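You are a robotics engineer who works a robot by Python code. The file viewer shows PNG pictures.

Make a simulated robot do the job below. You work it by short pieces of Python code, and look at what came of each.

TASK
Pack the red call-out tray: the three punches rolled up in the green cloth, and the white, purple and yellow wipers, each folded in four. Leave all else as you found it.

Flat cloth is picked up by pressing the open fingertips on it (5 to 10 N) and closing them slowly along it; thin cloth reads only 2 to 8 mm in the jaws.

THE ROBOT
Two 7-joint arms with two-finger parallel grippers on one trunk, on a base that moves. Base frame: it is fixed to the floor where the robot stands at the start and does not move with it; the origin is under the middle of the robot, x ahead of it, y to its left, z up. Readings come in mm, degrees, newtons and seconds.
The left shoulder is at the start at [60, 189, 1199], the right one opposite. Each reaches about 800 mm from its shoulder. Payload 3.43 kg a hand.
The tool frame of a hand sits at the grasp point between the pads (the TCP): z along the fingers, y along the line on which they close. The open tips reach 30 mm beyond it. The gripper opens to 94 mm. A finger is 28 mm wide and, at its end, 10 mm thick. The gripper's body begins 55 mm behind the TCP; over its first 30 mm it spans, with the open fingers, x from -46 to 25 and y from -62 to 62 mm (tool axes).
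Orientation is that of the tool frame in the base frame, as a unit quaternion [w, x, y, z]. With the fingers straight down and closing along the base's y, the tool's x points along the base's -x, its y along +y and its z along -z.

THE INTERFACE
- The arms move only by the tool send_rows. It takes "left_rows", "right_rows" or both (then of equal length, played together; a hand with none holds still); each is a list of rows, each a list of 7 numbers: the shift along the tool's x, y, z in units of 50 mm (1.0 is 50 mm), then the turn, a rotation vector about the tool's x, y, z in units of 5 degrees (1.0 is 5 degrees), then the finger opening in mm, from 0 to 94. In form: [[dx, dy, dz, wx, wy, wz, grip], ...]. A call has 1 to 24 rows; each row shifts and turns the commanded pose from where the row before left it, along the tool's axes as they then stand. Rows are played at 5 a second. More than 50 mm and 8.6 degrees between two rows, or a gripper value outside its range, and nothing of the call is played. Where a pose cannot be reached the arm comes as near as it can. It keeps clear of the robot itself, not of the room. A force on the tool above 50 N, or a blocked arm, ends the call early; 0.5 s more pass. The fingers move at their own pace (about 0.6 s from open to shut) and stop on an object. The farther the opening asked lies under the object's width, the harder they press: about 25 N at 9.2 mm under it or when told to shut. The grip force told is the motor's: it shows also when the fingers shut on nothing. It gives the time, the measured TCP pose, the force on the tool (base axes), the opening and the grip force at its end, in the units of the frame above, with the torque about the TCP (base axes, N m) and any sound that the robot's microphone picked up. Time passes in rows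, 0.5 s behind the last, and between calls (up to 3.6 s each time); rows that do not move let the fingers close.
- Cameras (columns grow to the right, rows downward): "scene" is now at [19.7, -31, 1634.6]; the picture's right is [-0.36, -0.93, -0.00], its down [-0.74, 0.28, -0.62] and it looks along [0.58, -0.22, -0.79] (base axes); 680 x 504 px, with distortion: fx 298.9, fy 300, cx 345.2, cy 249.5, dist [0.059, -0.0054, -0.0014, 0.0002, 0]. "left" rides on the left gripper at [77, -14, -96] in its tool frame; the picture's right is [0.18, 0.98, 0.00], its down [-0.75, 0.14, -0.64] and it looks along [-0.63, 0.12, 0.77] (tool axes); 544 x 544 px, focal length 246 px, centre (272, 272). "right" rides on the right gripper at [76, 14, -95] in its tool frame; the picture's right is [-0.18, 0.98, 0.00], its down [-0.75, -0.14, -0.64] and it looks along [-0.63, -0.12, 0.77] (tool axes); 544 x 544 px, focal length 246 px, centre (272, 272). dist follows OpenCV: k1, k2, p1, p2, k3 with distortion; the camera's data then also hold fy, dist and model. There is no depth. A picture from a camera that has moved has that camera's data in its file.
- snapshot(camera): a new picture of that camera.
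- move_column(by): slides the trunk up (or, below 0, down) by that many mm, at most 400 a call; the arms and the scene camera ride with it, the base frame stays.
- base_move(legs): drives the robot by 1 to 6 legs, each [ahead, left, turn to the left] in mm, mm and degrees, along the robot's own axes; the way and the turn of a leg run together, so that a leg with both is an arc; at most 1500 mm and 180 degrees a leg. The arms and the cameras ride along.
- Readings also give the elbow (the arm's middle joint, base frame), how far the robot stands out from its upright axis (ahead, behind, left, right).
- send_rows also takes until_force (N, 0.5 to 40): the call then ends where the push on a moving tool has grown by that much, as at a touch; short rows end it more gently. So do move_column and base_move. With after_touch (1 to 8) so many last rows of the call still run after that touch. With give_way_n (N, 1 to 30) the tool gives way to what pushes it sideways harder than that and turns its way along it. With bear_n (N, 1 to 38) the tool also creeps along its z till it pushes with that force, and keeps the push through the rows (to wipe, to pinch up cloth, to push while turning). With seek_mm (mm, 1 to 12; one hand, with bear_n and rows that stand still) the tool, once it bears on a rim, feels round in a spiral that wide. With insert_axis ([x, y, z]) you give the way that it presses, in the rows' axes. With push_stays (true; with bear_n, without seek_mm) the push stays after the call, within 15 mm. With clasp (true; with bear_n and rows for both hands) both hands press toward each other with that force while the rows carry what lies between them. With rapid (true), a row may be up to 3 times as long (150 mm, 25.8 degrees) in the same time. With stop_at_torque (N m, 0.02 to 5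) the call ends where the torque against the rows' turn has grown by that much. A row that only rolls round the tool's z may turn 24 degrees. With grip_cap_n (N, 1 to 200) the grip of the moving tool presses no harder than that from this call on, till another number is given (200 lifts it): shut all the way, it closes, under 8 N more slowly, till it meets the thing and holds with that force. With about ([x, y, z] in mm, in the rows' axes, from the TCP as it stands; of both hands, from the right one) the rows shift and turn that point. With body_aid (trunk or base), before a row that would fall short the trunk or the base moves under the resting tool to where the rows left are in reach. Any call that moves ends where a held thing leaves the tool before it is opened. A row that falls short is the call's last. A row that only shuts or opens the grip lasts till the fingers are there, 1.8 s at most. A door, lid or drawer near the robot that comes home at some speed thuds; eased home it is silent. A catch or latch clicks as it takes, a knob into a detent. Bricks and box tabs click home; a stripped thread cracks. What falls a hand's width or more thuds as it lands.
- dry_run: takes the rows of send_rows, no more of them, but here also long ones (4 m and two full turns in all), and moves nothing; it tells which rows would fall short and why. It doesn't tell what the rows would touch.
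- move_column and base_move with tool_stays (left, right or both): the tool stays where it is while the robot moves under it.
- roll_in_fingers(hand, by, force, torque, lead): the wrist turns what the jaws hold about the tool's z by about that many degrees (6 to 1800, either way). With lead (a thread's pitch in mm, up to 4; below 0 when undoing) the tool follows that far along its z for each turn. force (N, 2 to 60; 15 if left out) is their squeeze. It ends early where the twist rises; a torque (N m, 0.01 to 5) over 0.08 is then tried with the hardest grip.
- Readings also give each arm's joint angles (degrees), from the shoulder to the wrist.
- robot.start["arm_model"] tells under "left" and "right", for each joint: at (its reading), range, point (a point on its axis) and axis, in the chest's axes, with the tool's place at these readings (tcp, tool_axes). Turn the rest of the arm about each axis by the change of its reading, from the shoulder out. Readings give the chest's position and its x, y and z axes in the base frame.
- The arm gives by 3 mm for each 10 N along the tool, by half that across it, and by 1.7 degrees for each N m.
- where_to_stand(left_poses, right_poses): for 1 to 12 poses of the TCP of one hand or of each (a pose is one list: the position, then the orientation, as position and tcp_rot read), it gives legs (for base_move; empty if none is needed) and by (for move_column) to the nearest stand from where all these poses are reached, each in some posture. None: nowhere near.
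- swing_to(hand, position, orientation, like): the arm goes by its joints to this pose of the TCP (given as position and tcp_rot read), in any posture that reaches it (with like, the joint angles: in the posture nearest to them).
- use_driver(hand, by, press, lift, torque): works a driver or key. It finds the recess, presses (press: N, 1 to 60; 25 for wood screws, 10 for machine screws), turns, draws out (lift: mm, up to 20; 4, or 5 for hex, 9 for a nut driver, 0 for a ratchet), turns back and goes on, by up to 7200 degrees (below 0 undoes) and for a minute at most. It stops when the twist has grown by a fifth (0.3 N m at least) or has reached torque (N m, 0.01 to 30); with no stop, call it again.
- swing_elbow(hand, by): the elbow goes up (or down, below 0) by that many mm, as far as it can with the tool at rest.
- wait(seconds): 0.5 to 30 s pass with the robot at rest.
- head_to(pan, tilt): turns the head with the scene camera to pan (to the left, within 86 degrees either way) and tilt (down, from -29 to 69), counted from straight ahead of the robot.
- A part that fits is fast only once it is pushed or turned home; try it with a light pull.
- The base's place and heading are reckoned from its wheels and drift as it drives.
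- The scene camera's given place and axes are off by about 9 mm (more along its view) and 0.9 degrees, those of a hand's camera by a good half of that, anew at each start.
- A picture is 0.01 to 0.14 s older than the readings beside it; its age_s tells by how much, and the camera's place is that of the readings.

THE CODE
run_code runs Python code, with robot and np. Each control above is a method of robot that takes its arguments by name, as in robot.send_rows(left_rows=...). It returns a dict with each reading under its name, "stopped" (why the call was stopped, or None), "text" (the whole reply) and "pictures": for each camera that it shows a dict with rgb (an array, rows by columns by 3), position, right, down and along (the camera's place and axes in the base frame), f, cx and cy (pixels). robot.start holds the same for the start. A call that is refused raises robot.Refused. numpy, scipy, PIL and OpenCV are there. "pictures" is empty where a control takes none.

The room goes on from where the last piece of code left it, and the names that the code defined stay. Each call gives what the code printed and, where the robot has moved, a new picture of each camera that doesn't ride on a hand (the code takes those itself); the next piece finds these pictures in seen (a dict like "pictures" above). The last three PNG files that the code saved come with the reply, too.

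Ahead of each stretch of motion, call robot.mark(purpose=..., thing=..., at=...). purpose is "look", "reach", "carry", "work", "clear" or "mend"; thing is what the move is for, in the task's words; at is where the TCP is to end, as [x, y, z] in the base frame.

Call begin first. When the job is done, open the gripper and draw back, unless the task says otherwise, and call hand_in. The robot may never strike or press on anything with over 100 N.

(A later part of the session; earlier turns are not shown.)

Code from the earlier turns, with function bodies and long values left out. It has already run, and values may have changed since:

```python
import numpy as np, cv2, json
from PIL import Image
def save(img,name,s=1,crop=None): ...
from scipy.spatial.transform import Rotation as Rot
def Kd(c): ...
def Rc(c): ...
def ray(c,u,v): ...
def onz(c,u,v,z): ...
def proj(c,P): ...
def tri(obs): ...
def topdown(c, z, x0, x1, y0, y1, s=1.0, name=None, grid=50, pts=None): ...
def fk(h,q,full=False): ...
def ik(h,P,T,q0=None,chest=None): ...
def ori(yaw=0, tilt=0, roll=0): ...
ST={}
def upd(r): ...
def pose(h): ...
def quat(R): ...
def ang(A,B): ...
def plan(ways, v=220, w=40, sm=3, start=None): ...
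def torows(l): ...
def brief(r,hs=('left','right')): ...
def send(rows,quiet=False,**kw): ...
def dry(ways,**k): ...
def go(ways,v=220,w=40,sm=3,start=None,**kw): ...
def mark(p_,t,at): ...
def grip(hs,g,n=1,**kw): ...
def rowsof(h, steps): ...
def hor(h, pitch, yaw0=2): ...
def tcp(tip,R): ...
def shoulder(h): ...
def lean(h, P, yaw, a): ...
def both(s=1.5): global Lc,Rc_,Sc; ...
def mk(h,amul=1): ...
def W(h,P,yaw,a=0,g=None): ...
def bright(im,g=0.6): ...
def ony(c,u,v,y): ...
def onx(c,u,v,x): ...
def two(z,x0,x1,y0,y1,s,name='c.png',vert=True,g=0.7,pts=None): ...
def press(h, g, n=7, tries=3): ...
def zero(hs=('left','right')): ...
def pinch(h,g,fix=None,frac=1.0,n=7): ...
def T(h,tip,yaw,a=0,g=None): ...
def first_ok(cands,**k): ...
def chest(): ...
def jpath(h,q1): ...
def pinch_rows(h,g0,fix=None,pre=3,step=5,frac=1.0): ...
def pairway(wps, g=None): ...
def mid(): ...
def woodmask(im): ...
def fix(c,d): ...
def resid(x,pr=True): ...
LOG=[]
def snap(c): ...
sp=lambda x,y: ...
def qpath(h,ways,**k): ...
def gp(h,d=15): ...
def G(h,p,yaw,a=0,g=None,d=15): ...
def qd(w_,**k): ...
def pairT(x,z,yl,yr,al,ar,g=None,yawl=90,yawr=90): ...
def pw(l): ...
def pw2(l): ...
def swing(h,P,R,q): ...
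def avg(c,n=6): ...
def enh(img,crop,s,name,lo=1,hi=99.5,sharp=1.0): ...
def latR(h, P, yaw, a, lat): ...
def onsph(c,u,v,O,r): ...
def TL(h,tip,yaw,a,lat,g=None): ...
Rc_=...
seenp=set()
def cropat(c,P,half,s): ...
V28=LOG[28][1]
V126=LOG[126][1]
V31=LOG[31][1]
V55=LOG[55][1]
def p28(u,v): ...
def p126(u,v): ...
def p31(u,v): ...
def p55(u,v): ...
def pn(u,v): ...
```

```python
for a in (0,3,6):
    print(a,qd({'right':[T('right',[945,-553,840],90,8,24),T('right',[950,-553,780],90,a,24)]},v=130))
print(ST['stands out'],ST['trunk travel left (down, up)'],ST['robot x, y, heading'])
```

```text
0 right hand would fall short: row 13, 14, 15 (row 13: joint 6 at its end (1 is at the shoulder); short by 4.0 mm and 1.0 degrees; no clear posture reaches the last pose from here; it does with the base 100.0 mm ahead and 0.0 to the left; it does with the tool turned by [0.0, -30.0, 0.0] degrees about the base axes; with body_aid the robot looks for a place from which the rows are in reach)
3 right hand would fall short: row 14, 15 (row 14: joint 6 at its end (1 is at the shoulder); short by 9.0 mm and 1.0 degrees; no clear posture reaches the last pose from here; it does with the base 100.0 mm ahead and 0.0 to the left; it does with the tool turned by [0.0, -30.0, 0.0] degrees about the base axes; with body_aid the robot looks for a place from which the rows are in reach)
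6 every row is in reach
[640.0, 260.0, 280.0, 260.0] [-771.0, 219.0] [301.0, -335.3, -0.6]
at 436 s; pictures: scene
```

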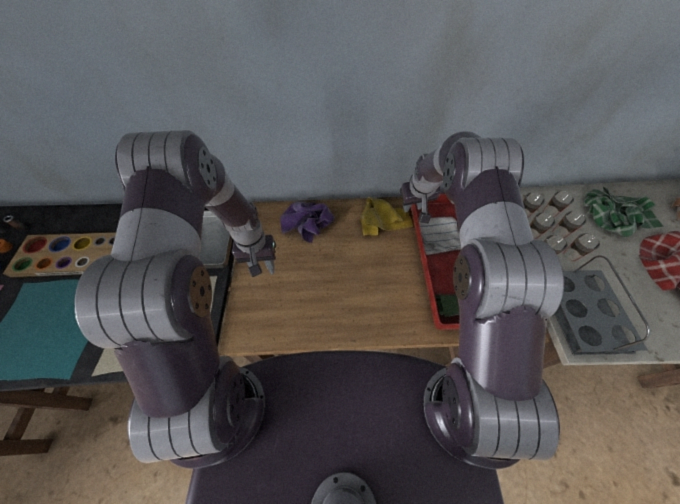

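```python
mark('reach','yellow wiper',[950,-553,812])
r=upd(robot.base_move(legs=[[45,0,0]]));brief(r);print(r['robot x, y, heading'])
w_={'right':[T('right',[945,-545,850],90,3,22)]}
t=dry(w_,v=130);t2=dry({'right':w_['right']+[T('right',[950,-553,778],90,1,22)]},v=130)
if 'short' not in t+t2:
    r=go(w_,v=130)
    R0=Rc_;Rc_=avg('right',3);save(bright(Rc_['rgb'],0.8),'r.png',2)
    topdown(dict(Rc_,rgb=bright(Rc_['rgb'],0.7)),781,880,1040,-620,-460,5,'d.png',grid=20,pts=[gp('right',30)])
```

```text
left [770.6, -111.3, 900.0] F [1.6, -0.7, 1.6] w 30.6 g 0.1 q [6, 35, 35, 92, 0, 22, 0]
  right [962.2, -545.0, 933.1] F [-2.8, 1.2, -2.3] w 31.0 g 0.0 q [1, 51, 21, 67, 0, 23, -12]
  t 437.2 stopped: None chest z 1198.0 []
[351.4, -335.4, -0.6]
13 rows: every row is in reach
15 rows: every row is in reach
  right [943.2, -545.4, 880.0] F [0.2, -0.5, 0.0] w 22.0 g 0.0 q [2, 66, 16, 54, 0, 42, -92]
  t 440.0 stopped: None chest z 1198.1 ["right joints allow a turn about the tool's z of: [260.0, -80.0]"]
  n 13 err {'right': ([-0.2, -0.5, 0.0], np.float64(0.4))}
at 440 s; pictures: scene, r.png, d.png
```

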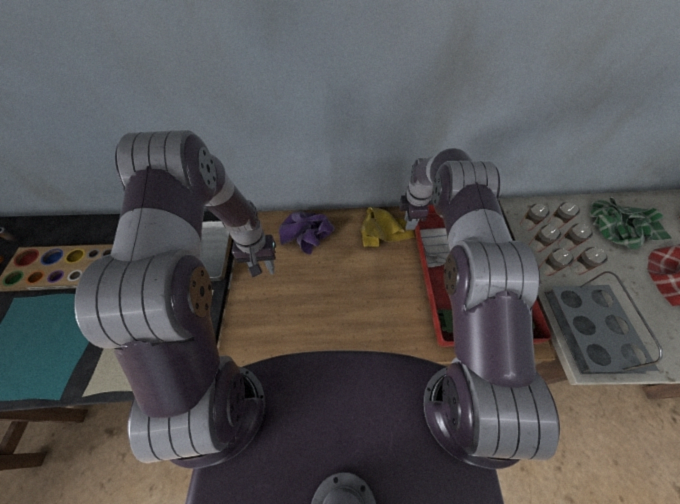

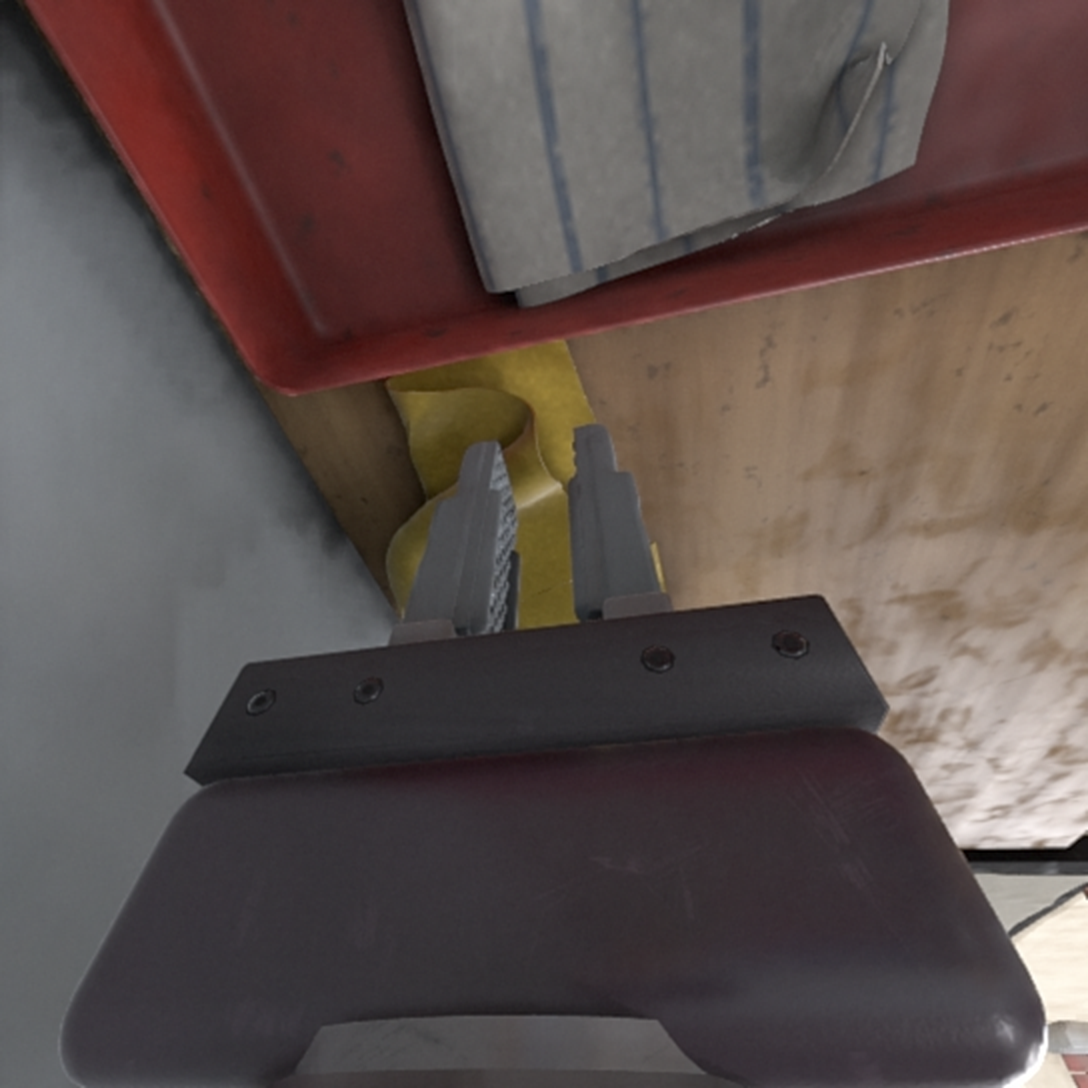

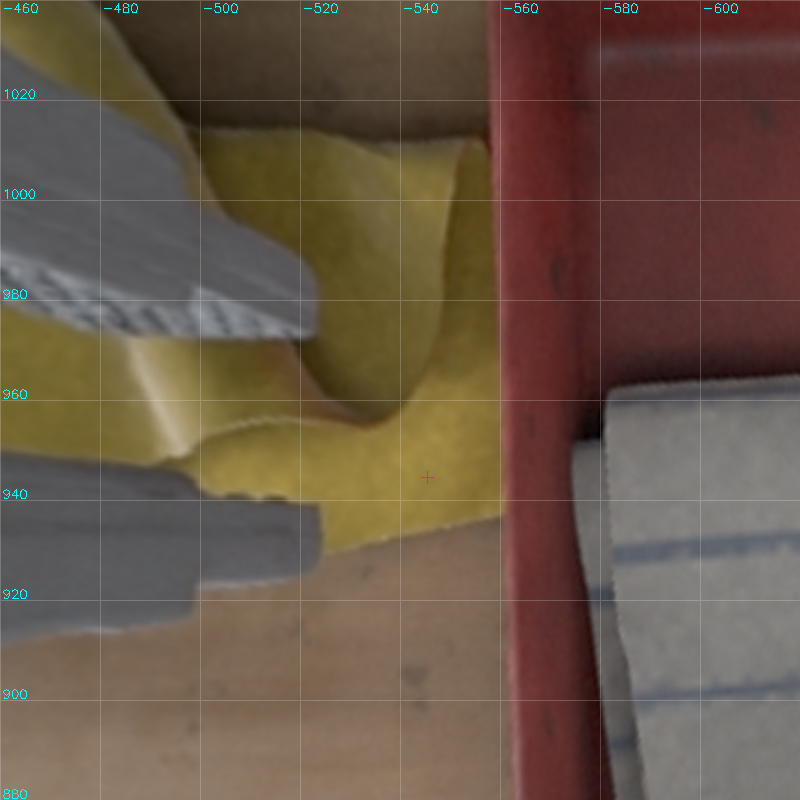

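```python
Rp=ori(95);Rp=Rot.from_euler('y',-1.5,degrees=True).as_matrix()@Rp;print(Rp[:,2])
r=go({'right':[(tcp([942.5,-553,826],Rp),Rp,22),(tcp([942.5,-554,786],Rp),Rp,22)]},v=[70,55],sm=2)
zero(['right'])
w=pinch('right',22,fix=-Rp[:,1]*[1,1,0],frac=1.0,n=6);print(w)
Rc_=snap('right');save(bright(Rc_['rgb'],0.7),'r.png',4,crop=(150,100,400,330))
```

```text
[ 0.02617695  0.         -0.99965732]
  right [942.3, -553.0, 815.8] F [0.3, 0.3, -0.2] w 22.0 g 0.0 q [2, 78, 13, 45, 0, 42, -98]
  t 441.8 stopped: None chest z 1198.1 ["right joints allow a turn about the tool's z of: [270.0, -70.0]"]
  n 7 err {'right': ([0.6, 1.0, -0.2], np.float64(0.5))}
  right [942.1, -552.9, 811.5] F [-0.9, -0.6, 6.9] w 22.0 g 0.0 q [2, 79, 13, 44, 0, 42, -98]
  t 442.8 stopped: None chest z 1198.4 ["right joints allow a turn about the tool's z of: [270.0, -70.0]"]
  right [951.6, -552.2, 811.9] F [-1.5, -0.2, 5.4] w 1.3 g 25.6 q [2, 82, 10, 40, 1, 45, -98]
  t 444.1 stopped: None chest z 1198.2 ["right joints allow a turn about the tool's z of: [270.0, -70.0]"]
1.3
at 444 s; pictures: scene, r.png
```

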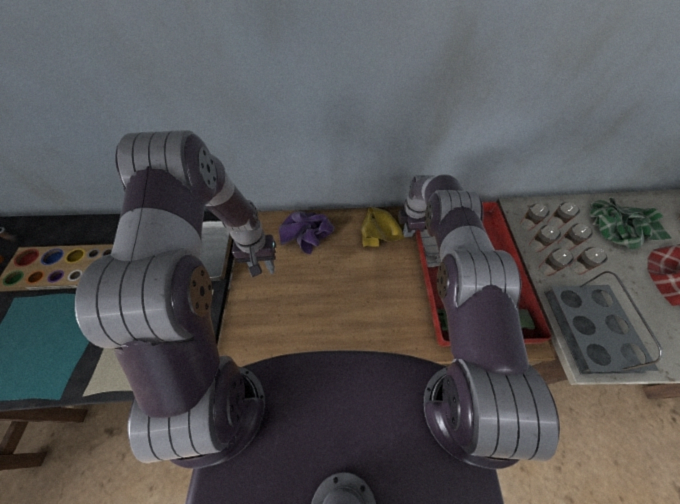

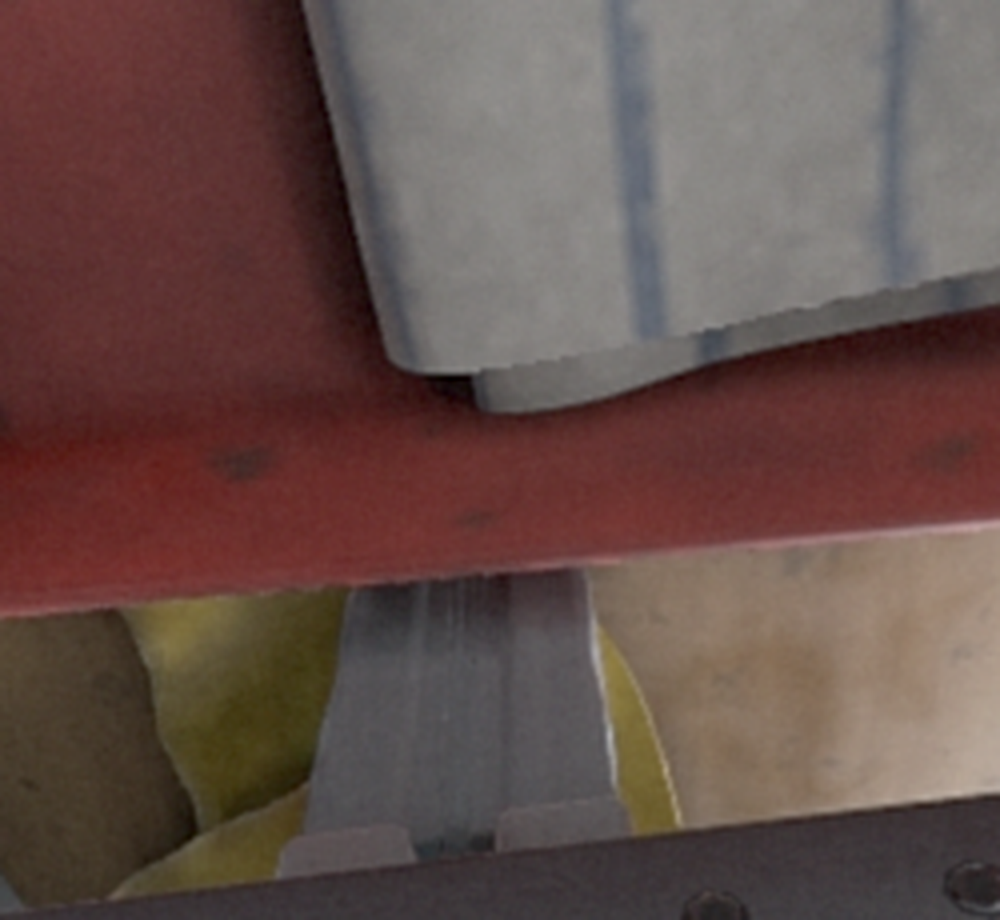

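```python
P,R=pose('right')
w_={'right':[(P+[-3,3,30],R,0),T('right',[920,-540,870],93,2),T('right',[850,-520,950],90,3)]}
v=[60,120,140];t=dry(w_,v=v)
if 'short' not in t:
    mark('carry','yellow wiper',w_['right'][-1][0]);r=go(w_,v=v)
    both(2);Sm=avg('scene',5);enh(Sm['rgb'],(330,170,450,280),8,'s.png',sharp=0.5)
```

```text
12 rows: every row is in reach
  right [849.1, -519.1, 977.7] F [0.3, -0.2, -0.3] w 0.9 g 25.3 q [-2, 33, 27, 84, -1, 33, -88]
  t 447.1 stopped: None chest z 1198.1 ["right joints allow a turn about the tool's z of: [260.0, -80.0]"]
  n 12 err {'right': ([0.7, 0.9, -2.3], np.float64(0.6))}
at 448 s; pictures: scene, l.png, r.png, s.png
```

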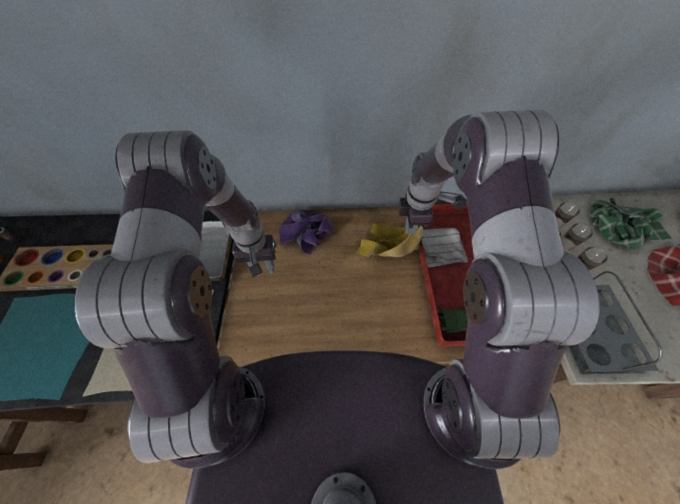

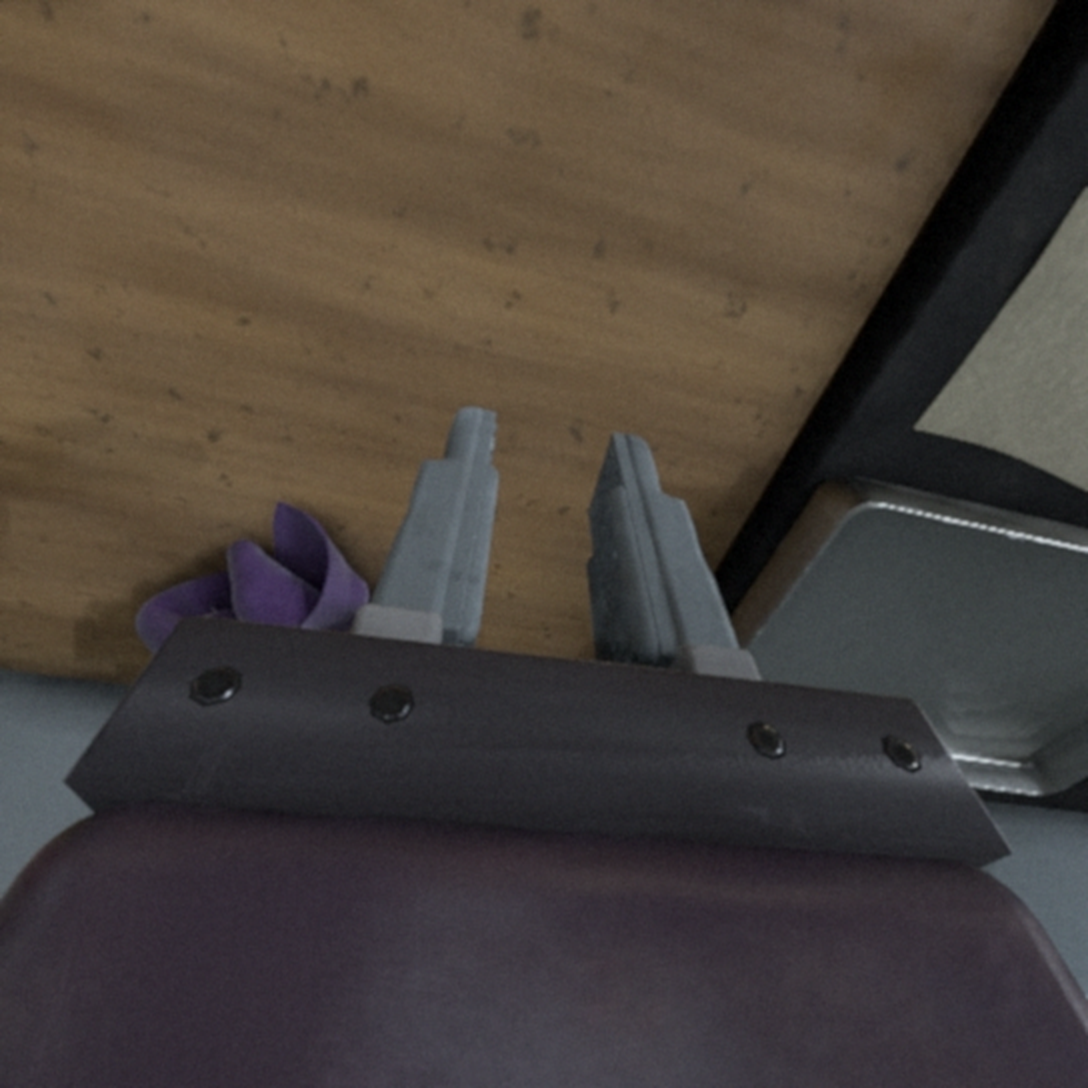

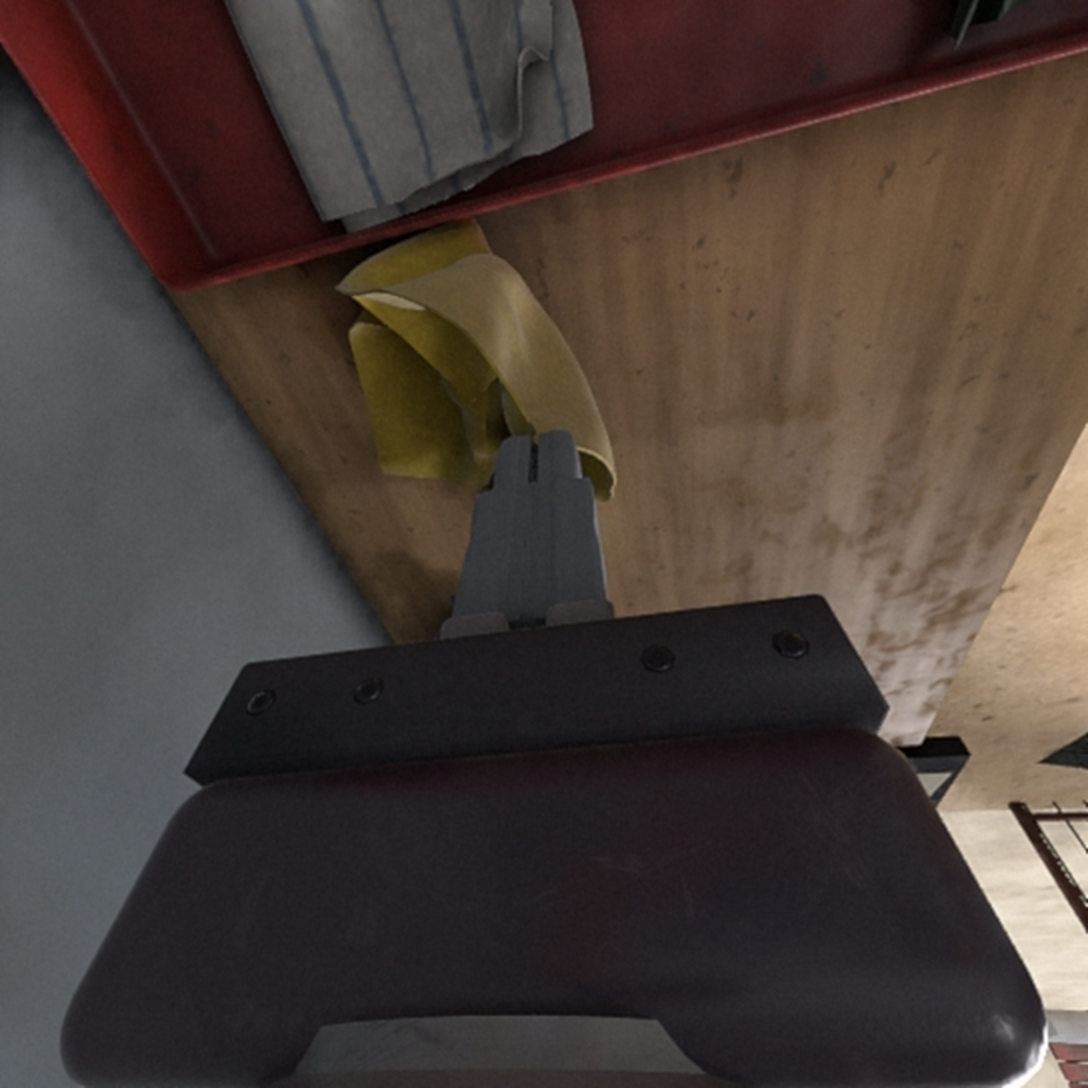

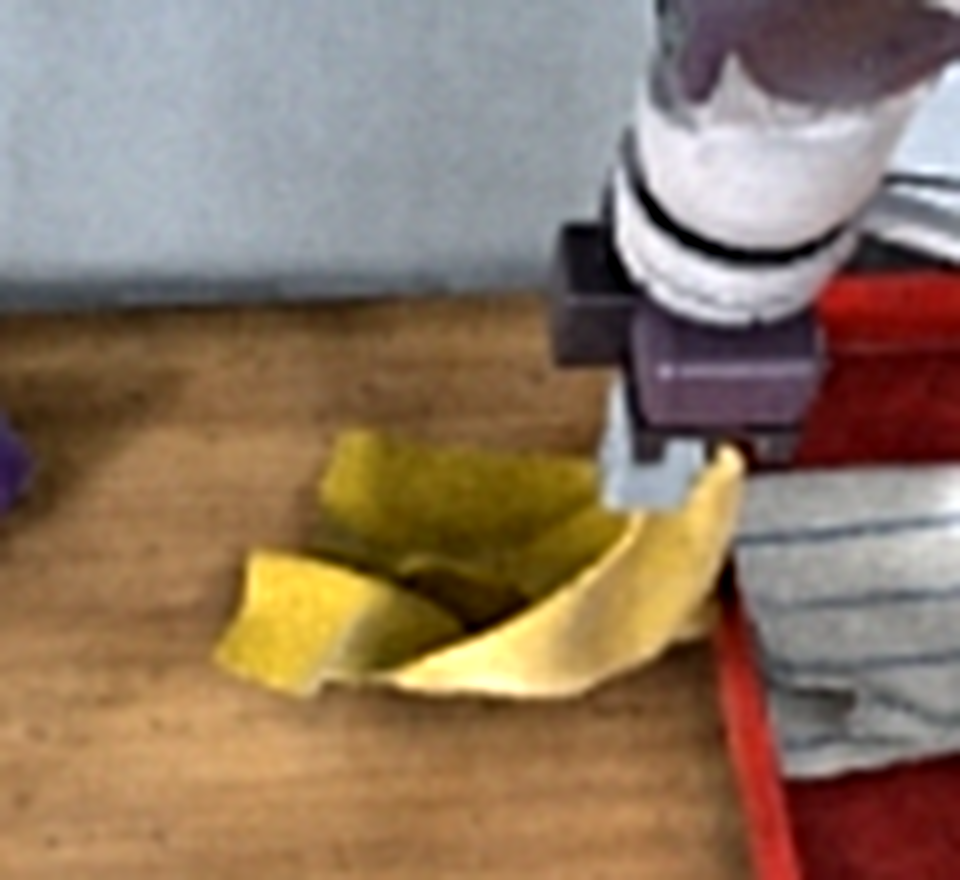

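```python
for u,v in [(215,660),(250,550),(345,432),(310,695),(390,680)]:print(onz(Sm,330+u/8,170+v/8,783).round())
w_={'left':[T('left',[870,-335,865],-75,3,26)]}
t=dry(w_,v=180)
if 'short' not in t:
    mark('reach','yellow wiper',w_['left'][0][0]);r=go(w_,v=180)
    Lc=avg('left',3);save(bright(Lc['rgb'],0.7),'l.png',2)
    topdown(dict(Lc,rgb=bright(Lc['rgb'],0.7)),781,800,1020,-560,-320,4,'d.png',grid=20,pts=[gp('left',30)])
```

```text
[ 882. -380.  783.]
[ 936. -396.  783.]
[ 998. -440.  783.]
[ 865. -418.  783.]
[ 872. -451.  783.]
13 rows: every row is in reach
  left [868.3, -334.3, 894.9] F [0.1, 0.2, 0.2] w 27.5 g 0.1 q [-22, 53, 23, 67, 0, 34, -52]
  t 451.2 stopped: None chest z 1198.3 ["left joints allow a turn about the tool's z of: [120.0, -220.0]"]
  n 13 err {'left': ([-0.2, 0.1, -0.1], np.float64(0.2))}
at 451 s; pictures: scene, l.png, d.png
```

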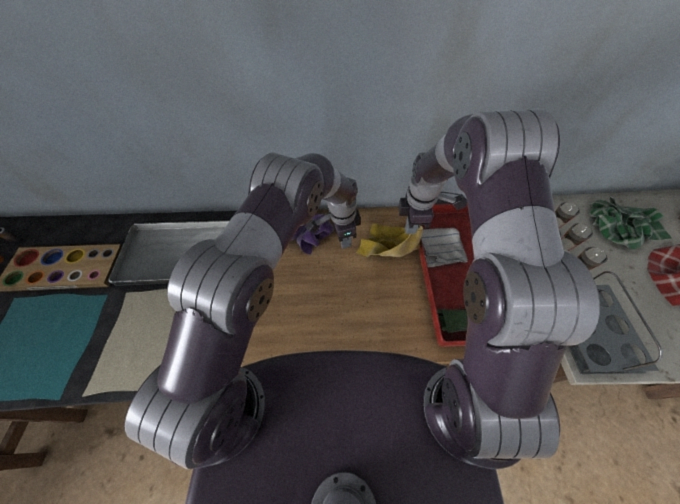

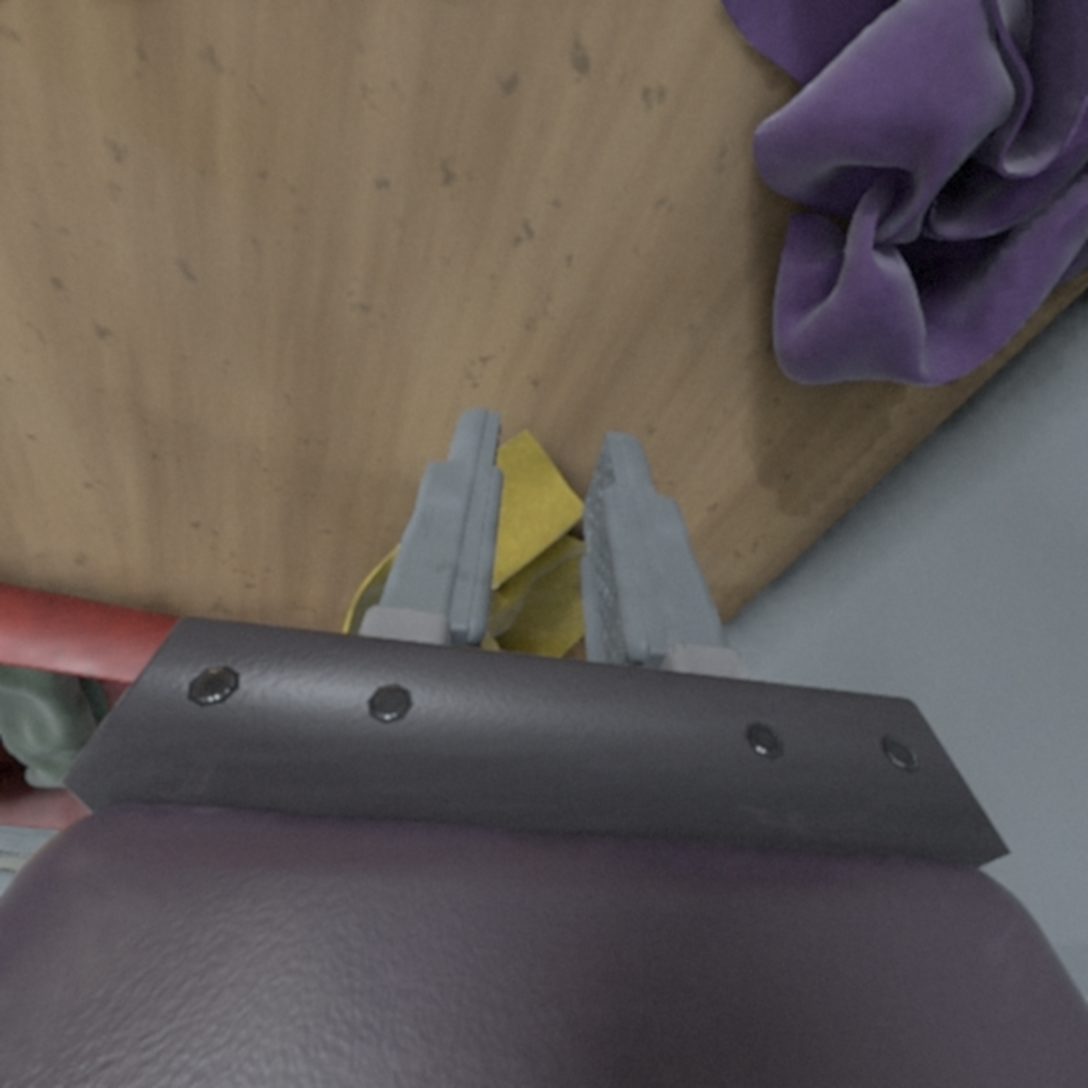

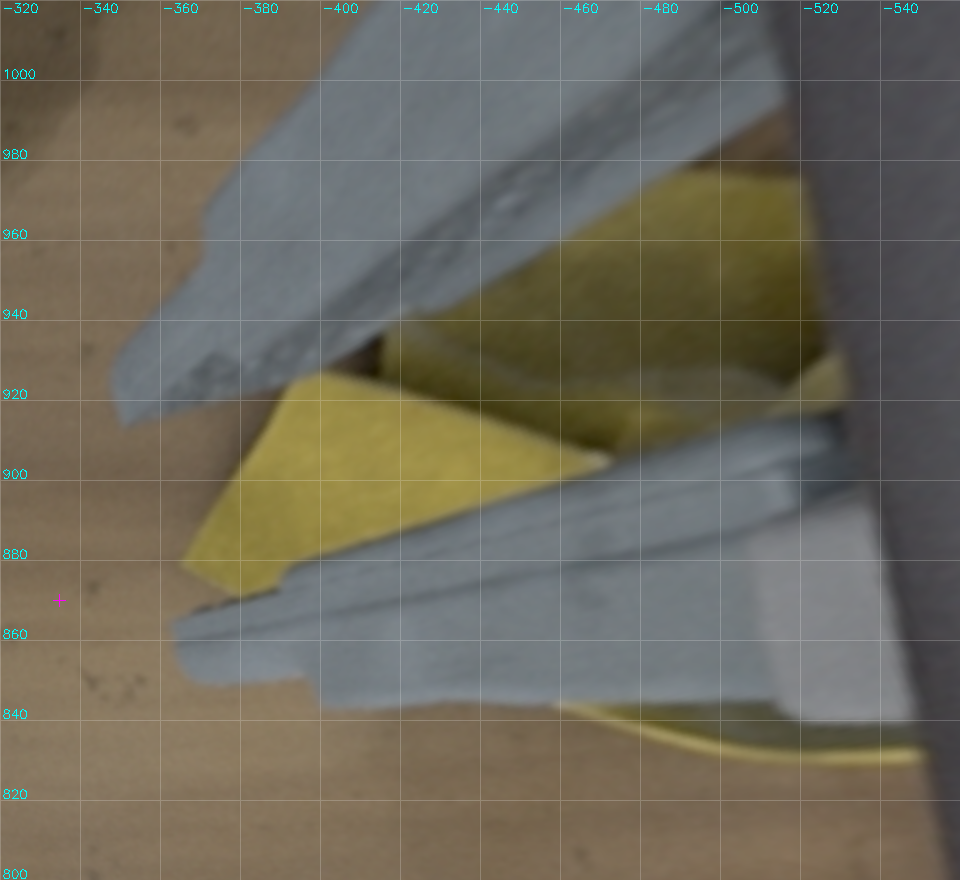

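```python
Rp=ori(-114)
w_={'left':[(tcp([880,-392,826],Rp),Rp,26)]}
t=dry(w_,v=120)
if 'short' not in t:
    r=go(w_,v=120)
    L0=Lc;Lc=avg('left',3);save(bright(Lc['rgb'],0.7),'l.png',2)
    topdown(dict(Lc,rgb=bright(Lc['rgb'],0.7)),781,820,960,-470,-330,6,'d.png',grid=20,pts=[gp('left',30)])
```

```text
7 rows: every row is in reach
  left [880.0, -392.4, 855.5] F [-0.6, 0.5, 0.0] w 27.5 g 0.0 q [-27, 71, 15, 50, 0, 45, -87]
  t 452.9 stopped: None chest z 1198.4 ["left joints allow a turn about the tool's z of: [80.0, -250.0]"]
  n 7 err {'left': ([0.0, -0.4, -0.5], np.float64(0.3))}
at 453 s; pictures: scene, l.png, d.png
```

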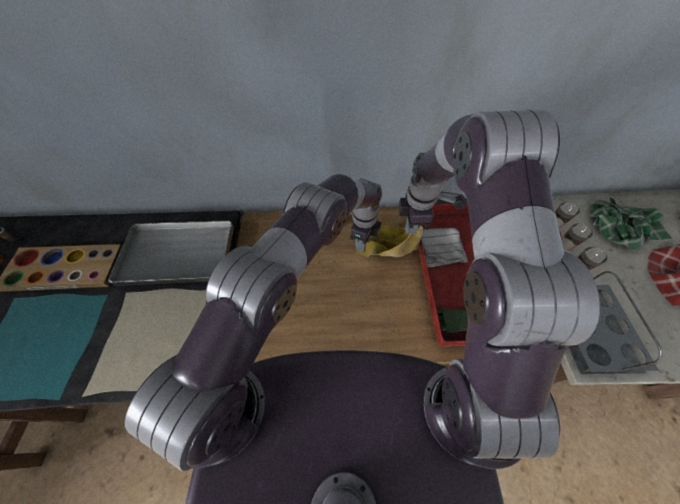

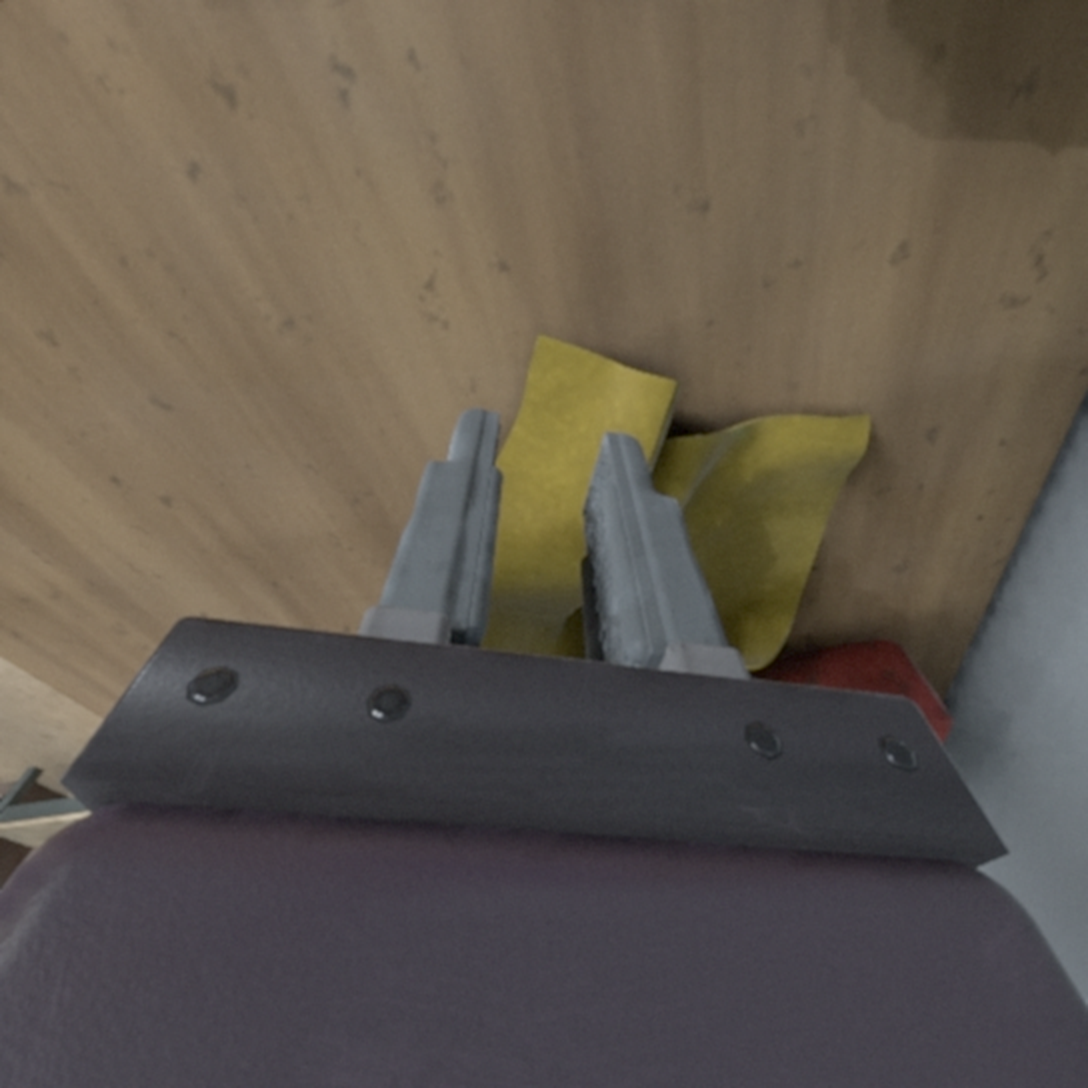

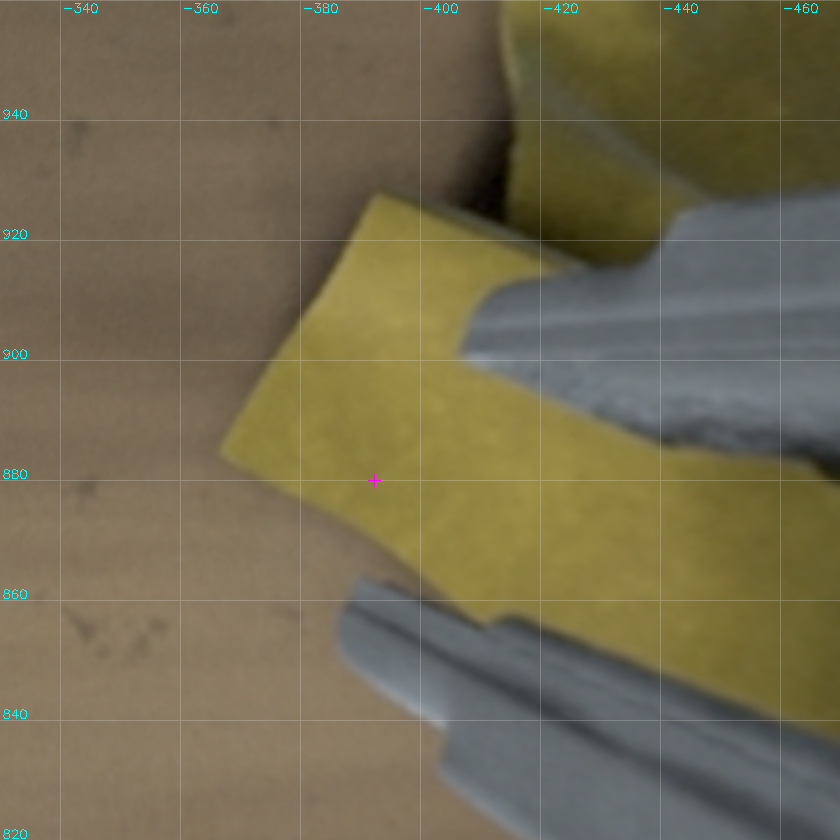

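```python
Rp=ori(-120,0,1.5);print(Rp[:,1])
r=go({'left':[(tcp([885,-384.5,783],Rp),Rp,23)]},v=70,sm=2)
zero(['left'])
w=pinch('left',23,fix=Rp[:,1]*[1,1,0],frac=1.0,n=6);print(w)
Lc=snap('left');save(bright(Lc['rgb'],0.7),'l.png',4,crop=(170,100,420,330))
```

```text
[ 0.86572864 -0.49982866  0.02617695]
  left [884.9, -384.1, 813.7] F [-0.4, 0.4, 0.0] w 24.6 g 0.0 q [-26, 77, 15, 46, 0, 41, -94]
  t 454.3 stopped: None chest z 1198.4 ["left joints allow a turn about the tool's z of: [70.0, -260.0]"]
  n 5 err {'left': ([0.6, 0.0, 0.7], np.float64(0.1))}
  left [885.3, -384.4, 806.7] F [-0.2, 1.0, 6.9] w 21.6 g 0.0 q [-26, 78, 15, 45, 0, 40, -94]
  t 456.9 stopped: None chest z 1197.9 ["left joints allow a turn about the tool's z of: [70.0, -260.0]"]
  left [893.6, -389.1, 807.3] F [-1.9, 0.9, 6.5] w 0.0 g 19.6 q [-26, 81, 12, 42, 0, 43, -94]
  t 458.0 stopped: None chest z 1197.9 ["left joints allow a turn about the tool's z of: [70.0, -260.0]"]
0.0
at 458 s; pictures: scene, l.png
```

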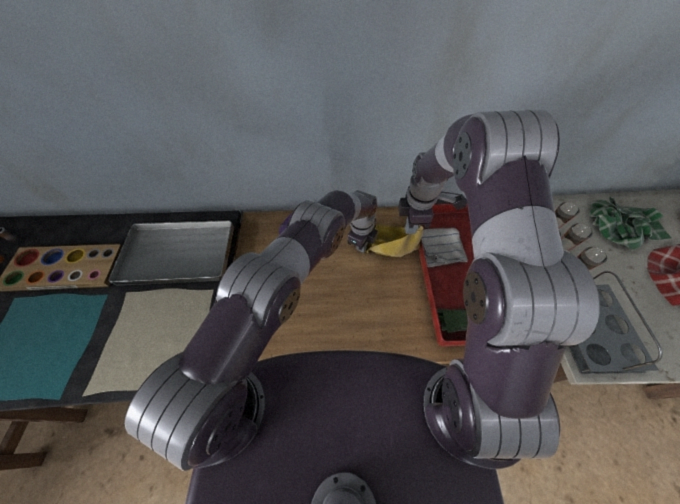

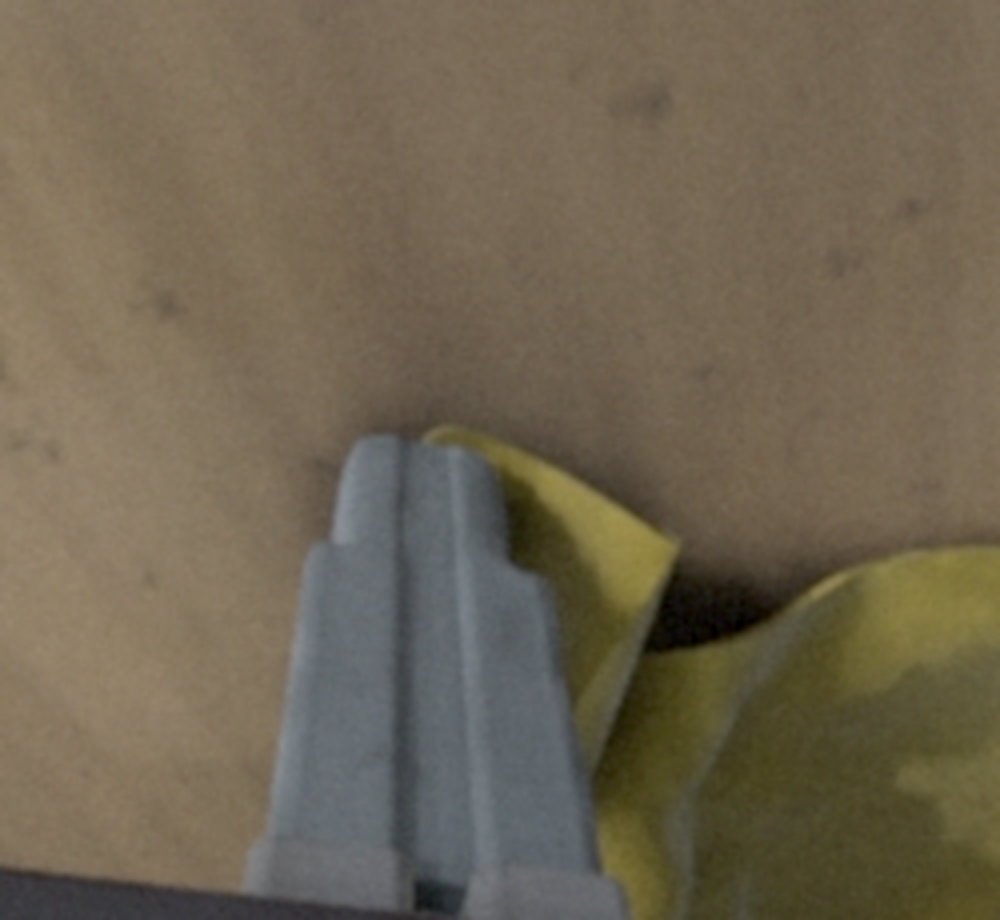

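```python
P,R=pose('left')
mark('mend','yellow wiper',P+[0,0,30])
r=go({'left':[(P+[0,0,30],R,0)]},v=60,sm=2)
Lc=snap('left');save(bright(Lc['rgb'],0.7),'l.png',4,crop=(170,100,420,330))
topdown(dict(Lc,rgb=bright(Lc['rgb'],0.7)),781,820,960,-470,-330,6,'d.png',grid=20,pts=[gp('left',30)])
```

```text
left [894.0, -388.7, 830.1] F [-0.6, 0.5, 0.0] w 0.0 g 19.7 q [-26, 76, 13, 45, 0, 43, -94]
  t 459.1 stopped: stopped in row 4 (left hand): the held thing left the tool; the commanded pose is now the measured one chest z 1198.2 ["left joints allow a turn about the tool's z of: [70.0, -260.0]", 'stopped in row 4 (left hand): the held thing left the tool; the commanded pose is now the measured one']
  n 4 err {'left': ([0.4, 0.4, -7.2], np.float64(0.1))}
at 459 s; pictures: scene, l.png, d.png
```

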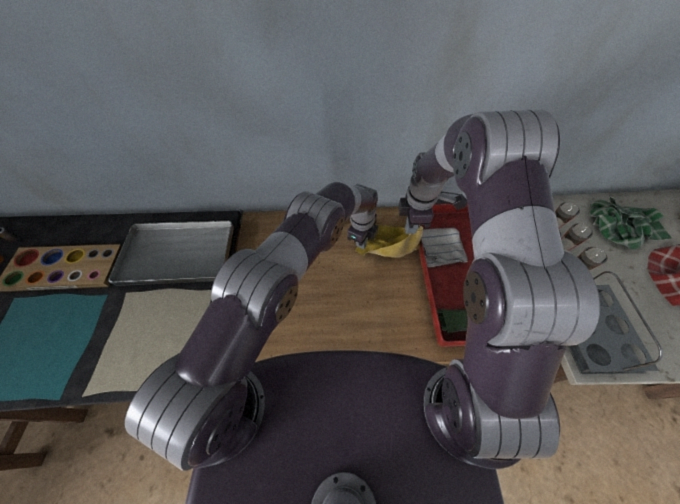

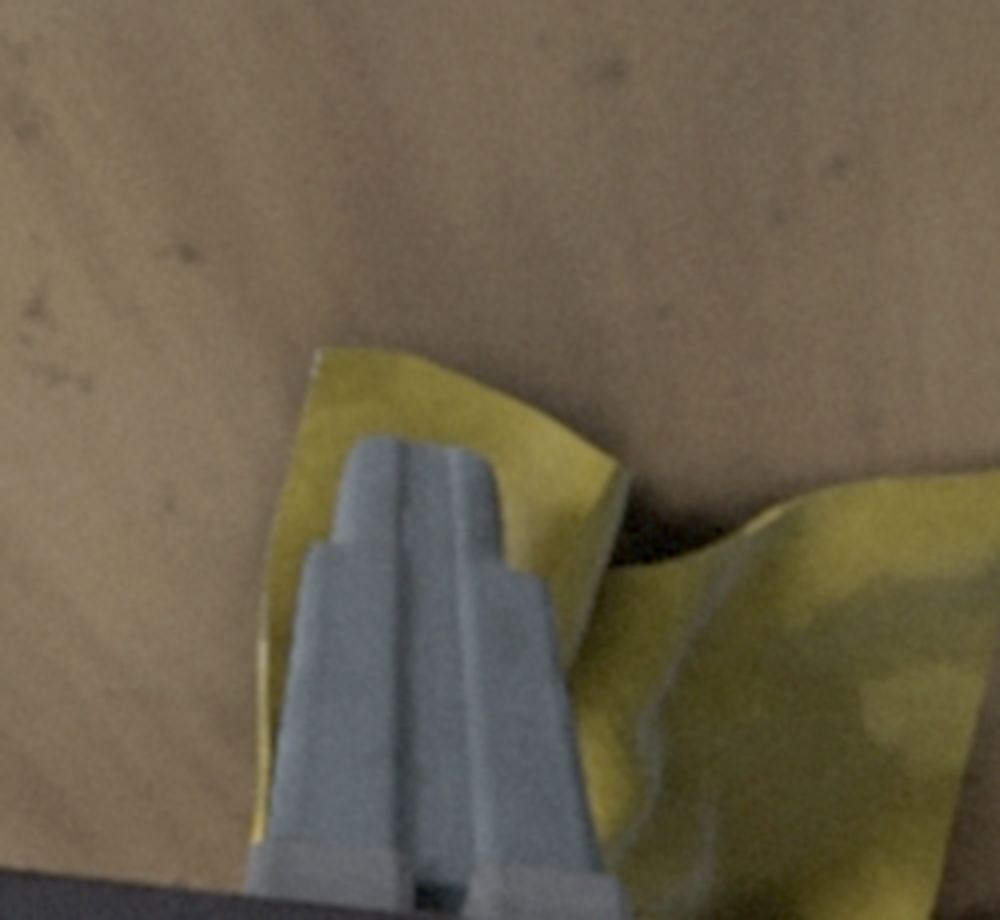

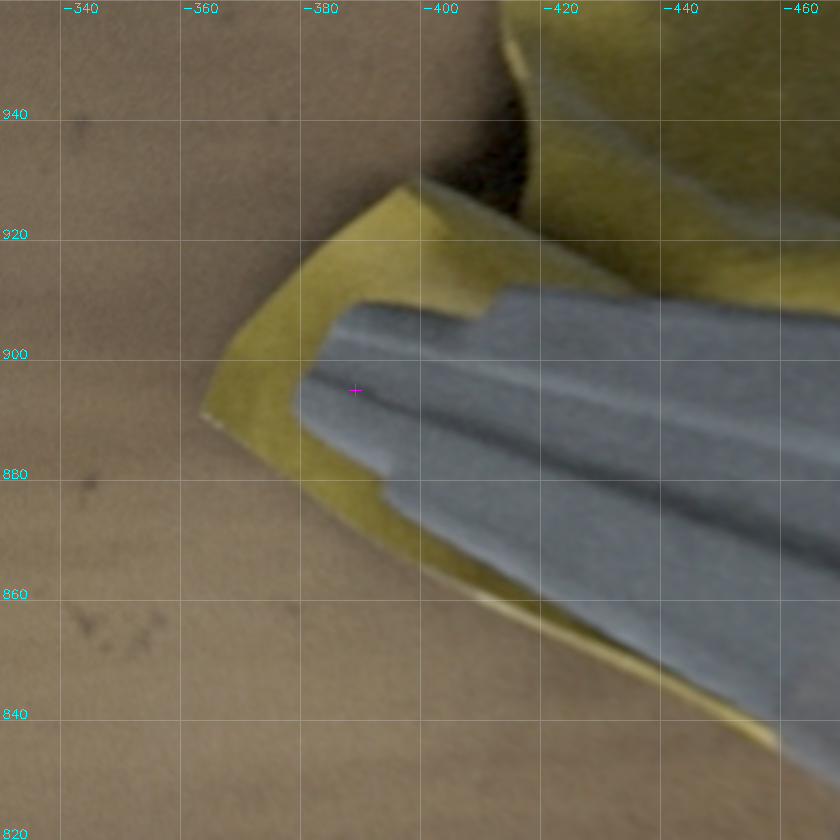

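```python
Rp=ori(-124,0,1.5)
r=go({'left':[(tcp([891,-383.5,800],Rp),Rp,33),(tcp([891,-383.5,781],Rp),Rp,33)]},v=[30,50],sm=2)
zero(['left'])
w=pinch('left',33,fix=Rp[:,1]*[1,1,0],frac=1.0,n=7);print(w)
Lc=snap('left');save(bright(Lc['rgb'],0.7),'l.png',4,crop=(170,100,420,330))
```

```text
left [890.5, -382.8, 811.5] F [-0.6, 0.7, -0.2] w 33.2 g 0.0 q [-26, 78, 14, 44, 0, 42, -98]
  t 460.5 stopped: None chest z 1198.2 ["left joints allow a turn about the tool's z of: [70.0, -270.0]"]
  n 5 err {'left': ([0.2, 0.3, 0.5], np.float64(0.3))}
  left [890.2, -383.2, 808.0] F [-0.7, 0.8, 7.8] w 33.2 g 0.0 q [-26, 80, 13, 43, 0, 42, -98]
  t 461.3 stopped: None chest z 1198.3 ["left joints allow a turn about the tool's z of: [70.0, -270.0]"]
  left [902.8, -391.2, 807.1] F [-2.1, 1.4, 6.3] w 0.0 g 19.4 q [-26, 86, 8, 37, 0, 48, -98]
  t 462.8 stopped: None chest z 1198.1 ["left joints allow a turn about the tool's z of: [70.0, -270.0]"]
0.0
at 463 s; pictures: scene, l.png
```

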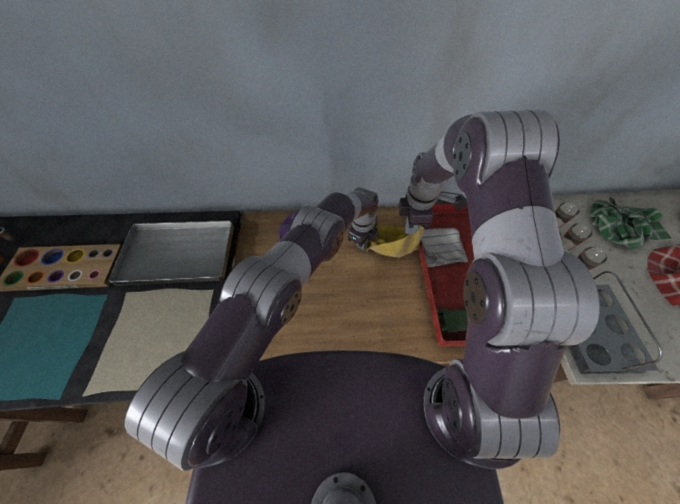

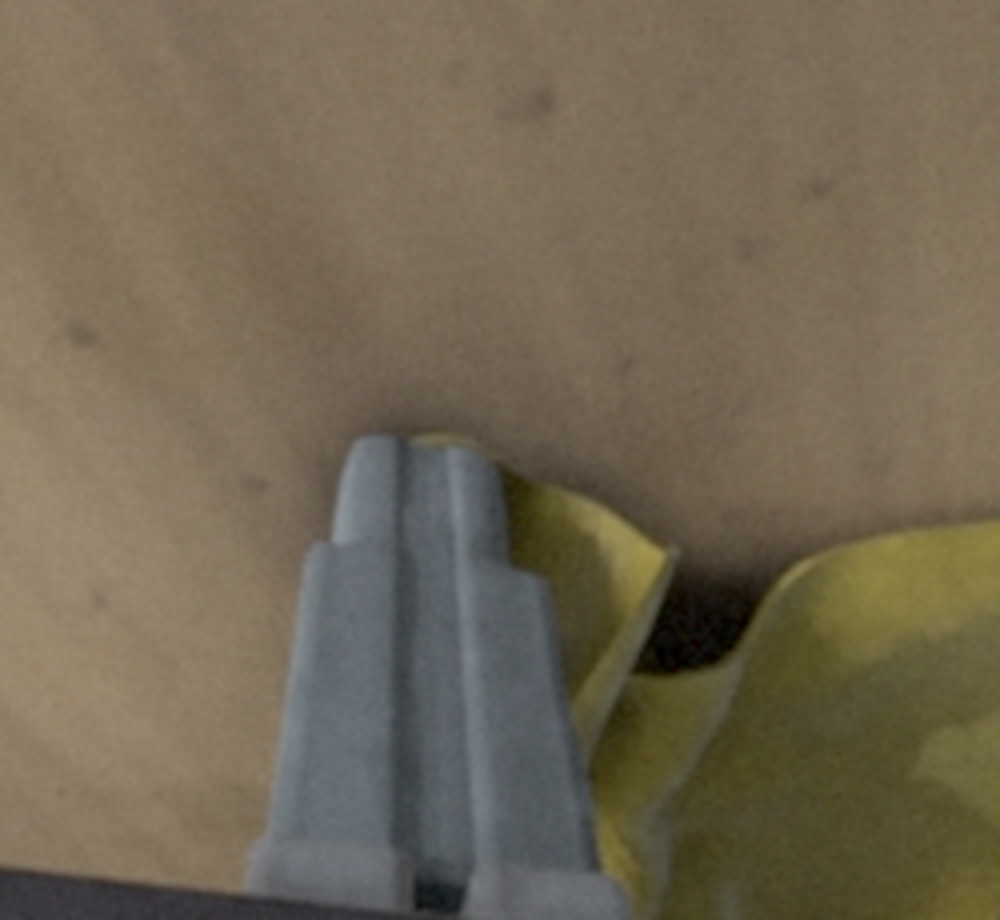

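```python
P,R=pose('left')
r=go({'left':[(P+[-4,0,18],R,0)]},v=30,sm=2)
Lc=snap('left');save(bright(Lc['rgb'],0.7),'l.png',5,crop=(200,130,400,330))
Sm=avg('scene',4);enh(Sm['rgb'],(335,200,435,280),9,'s.png',sharp=0.5)
```

```text
left [898.7, -391.2, 822.3] F [-0.9, 0.6, -0.2] w 0.0 g 20.0 q [-26, 80, 11, 42, 0, 46, -98]
  t 464.4 stopped: None chest z 1198.1 ["left joints allow a turn about the tool's z of: [70.0, -270.0]"]
  n 5 err {'left': ([-0.1, 0.0, -2.8], np.float64(0.1))}
at 464 s; pictures: scene, l.png, s.png
```

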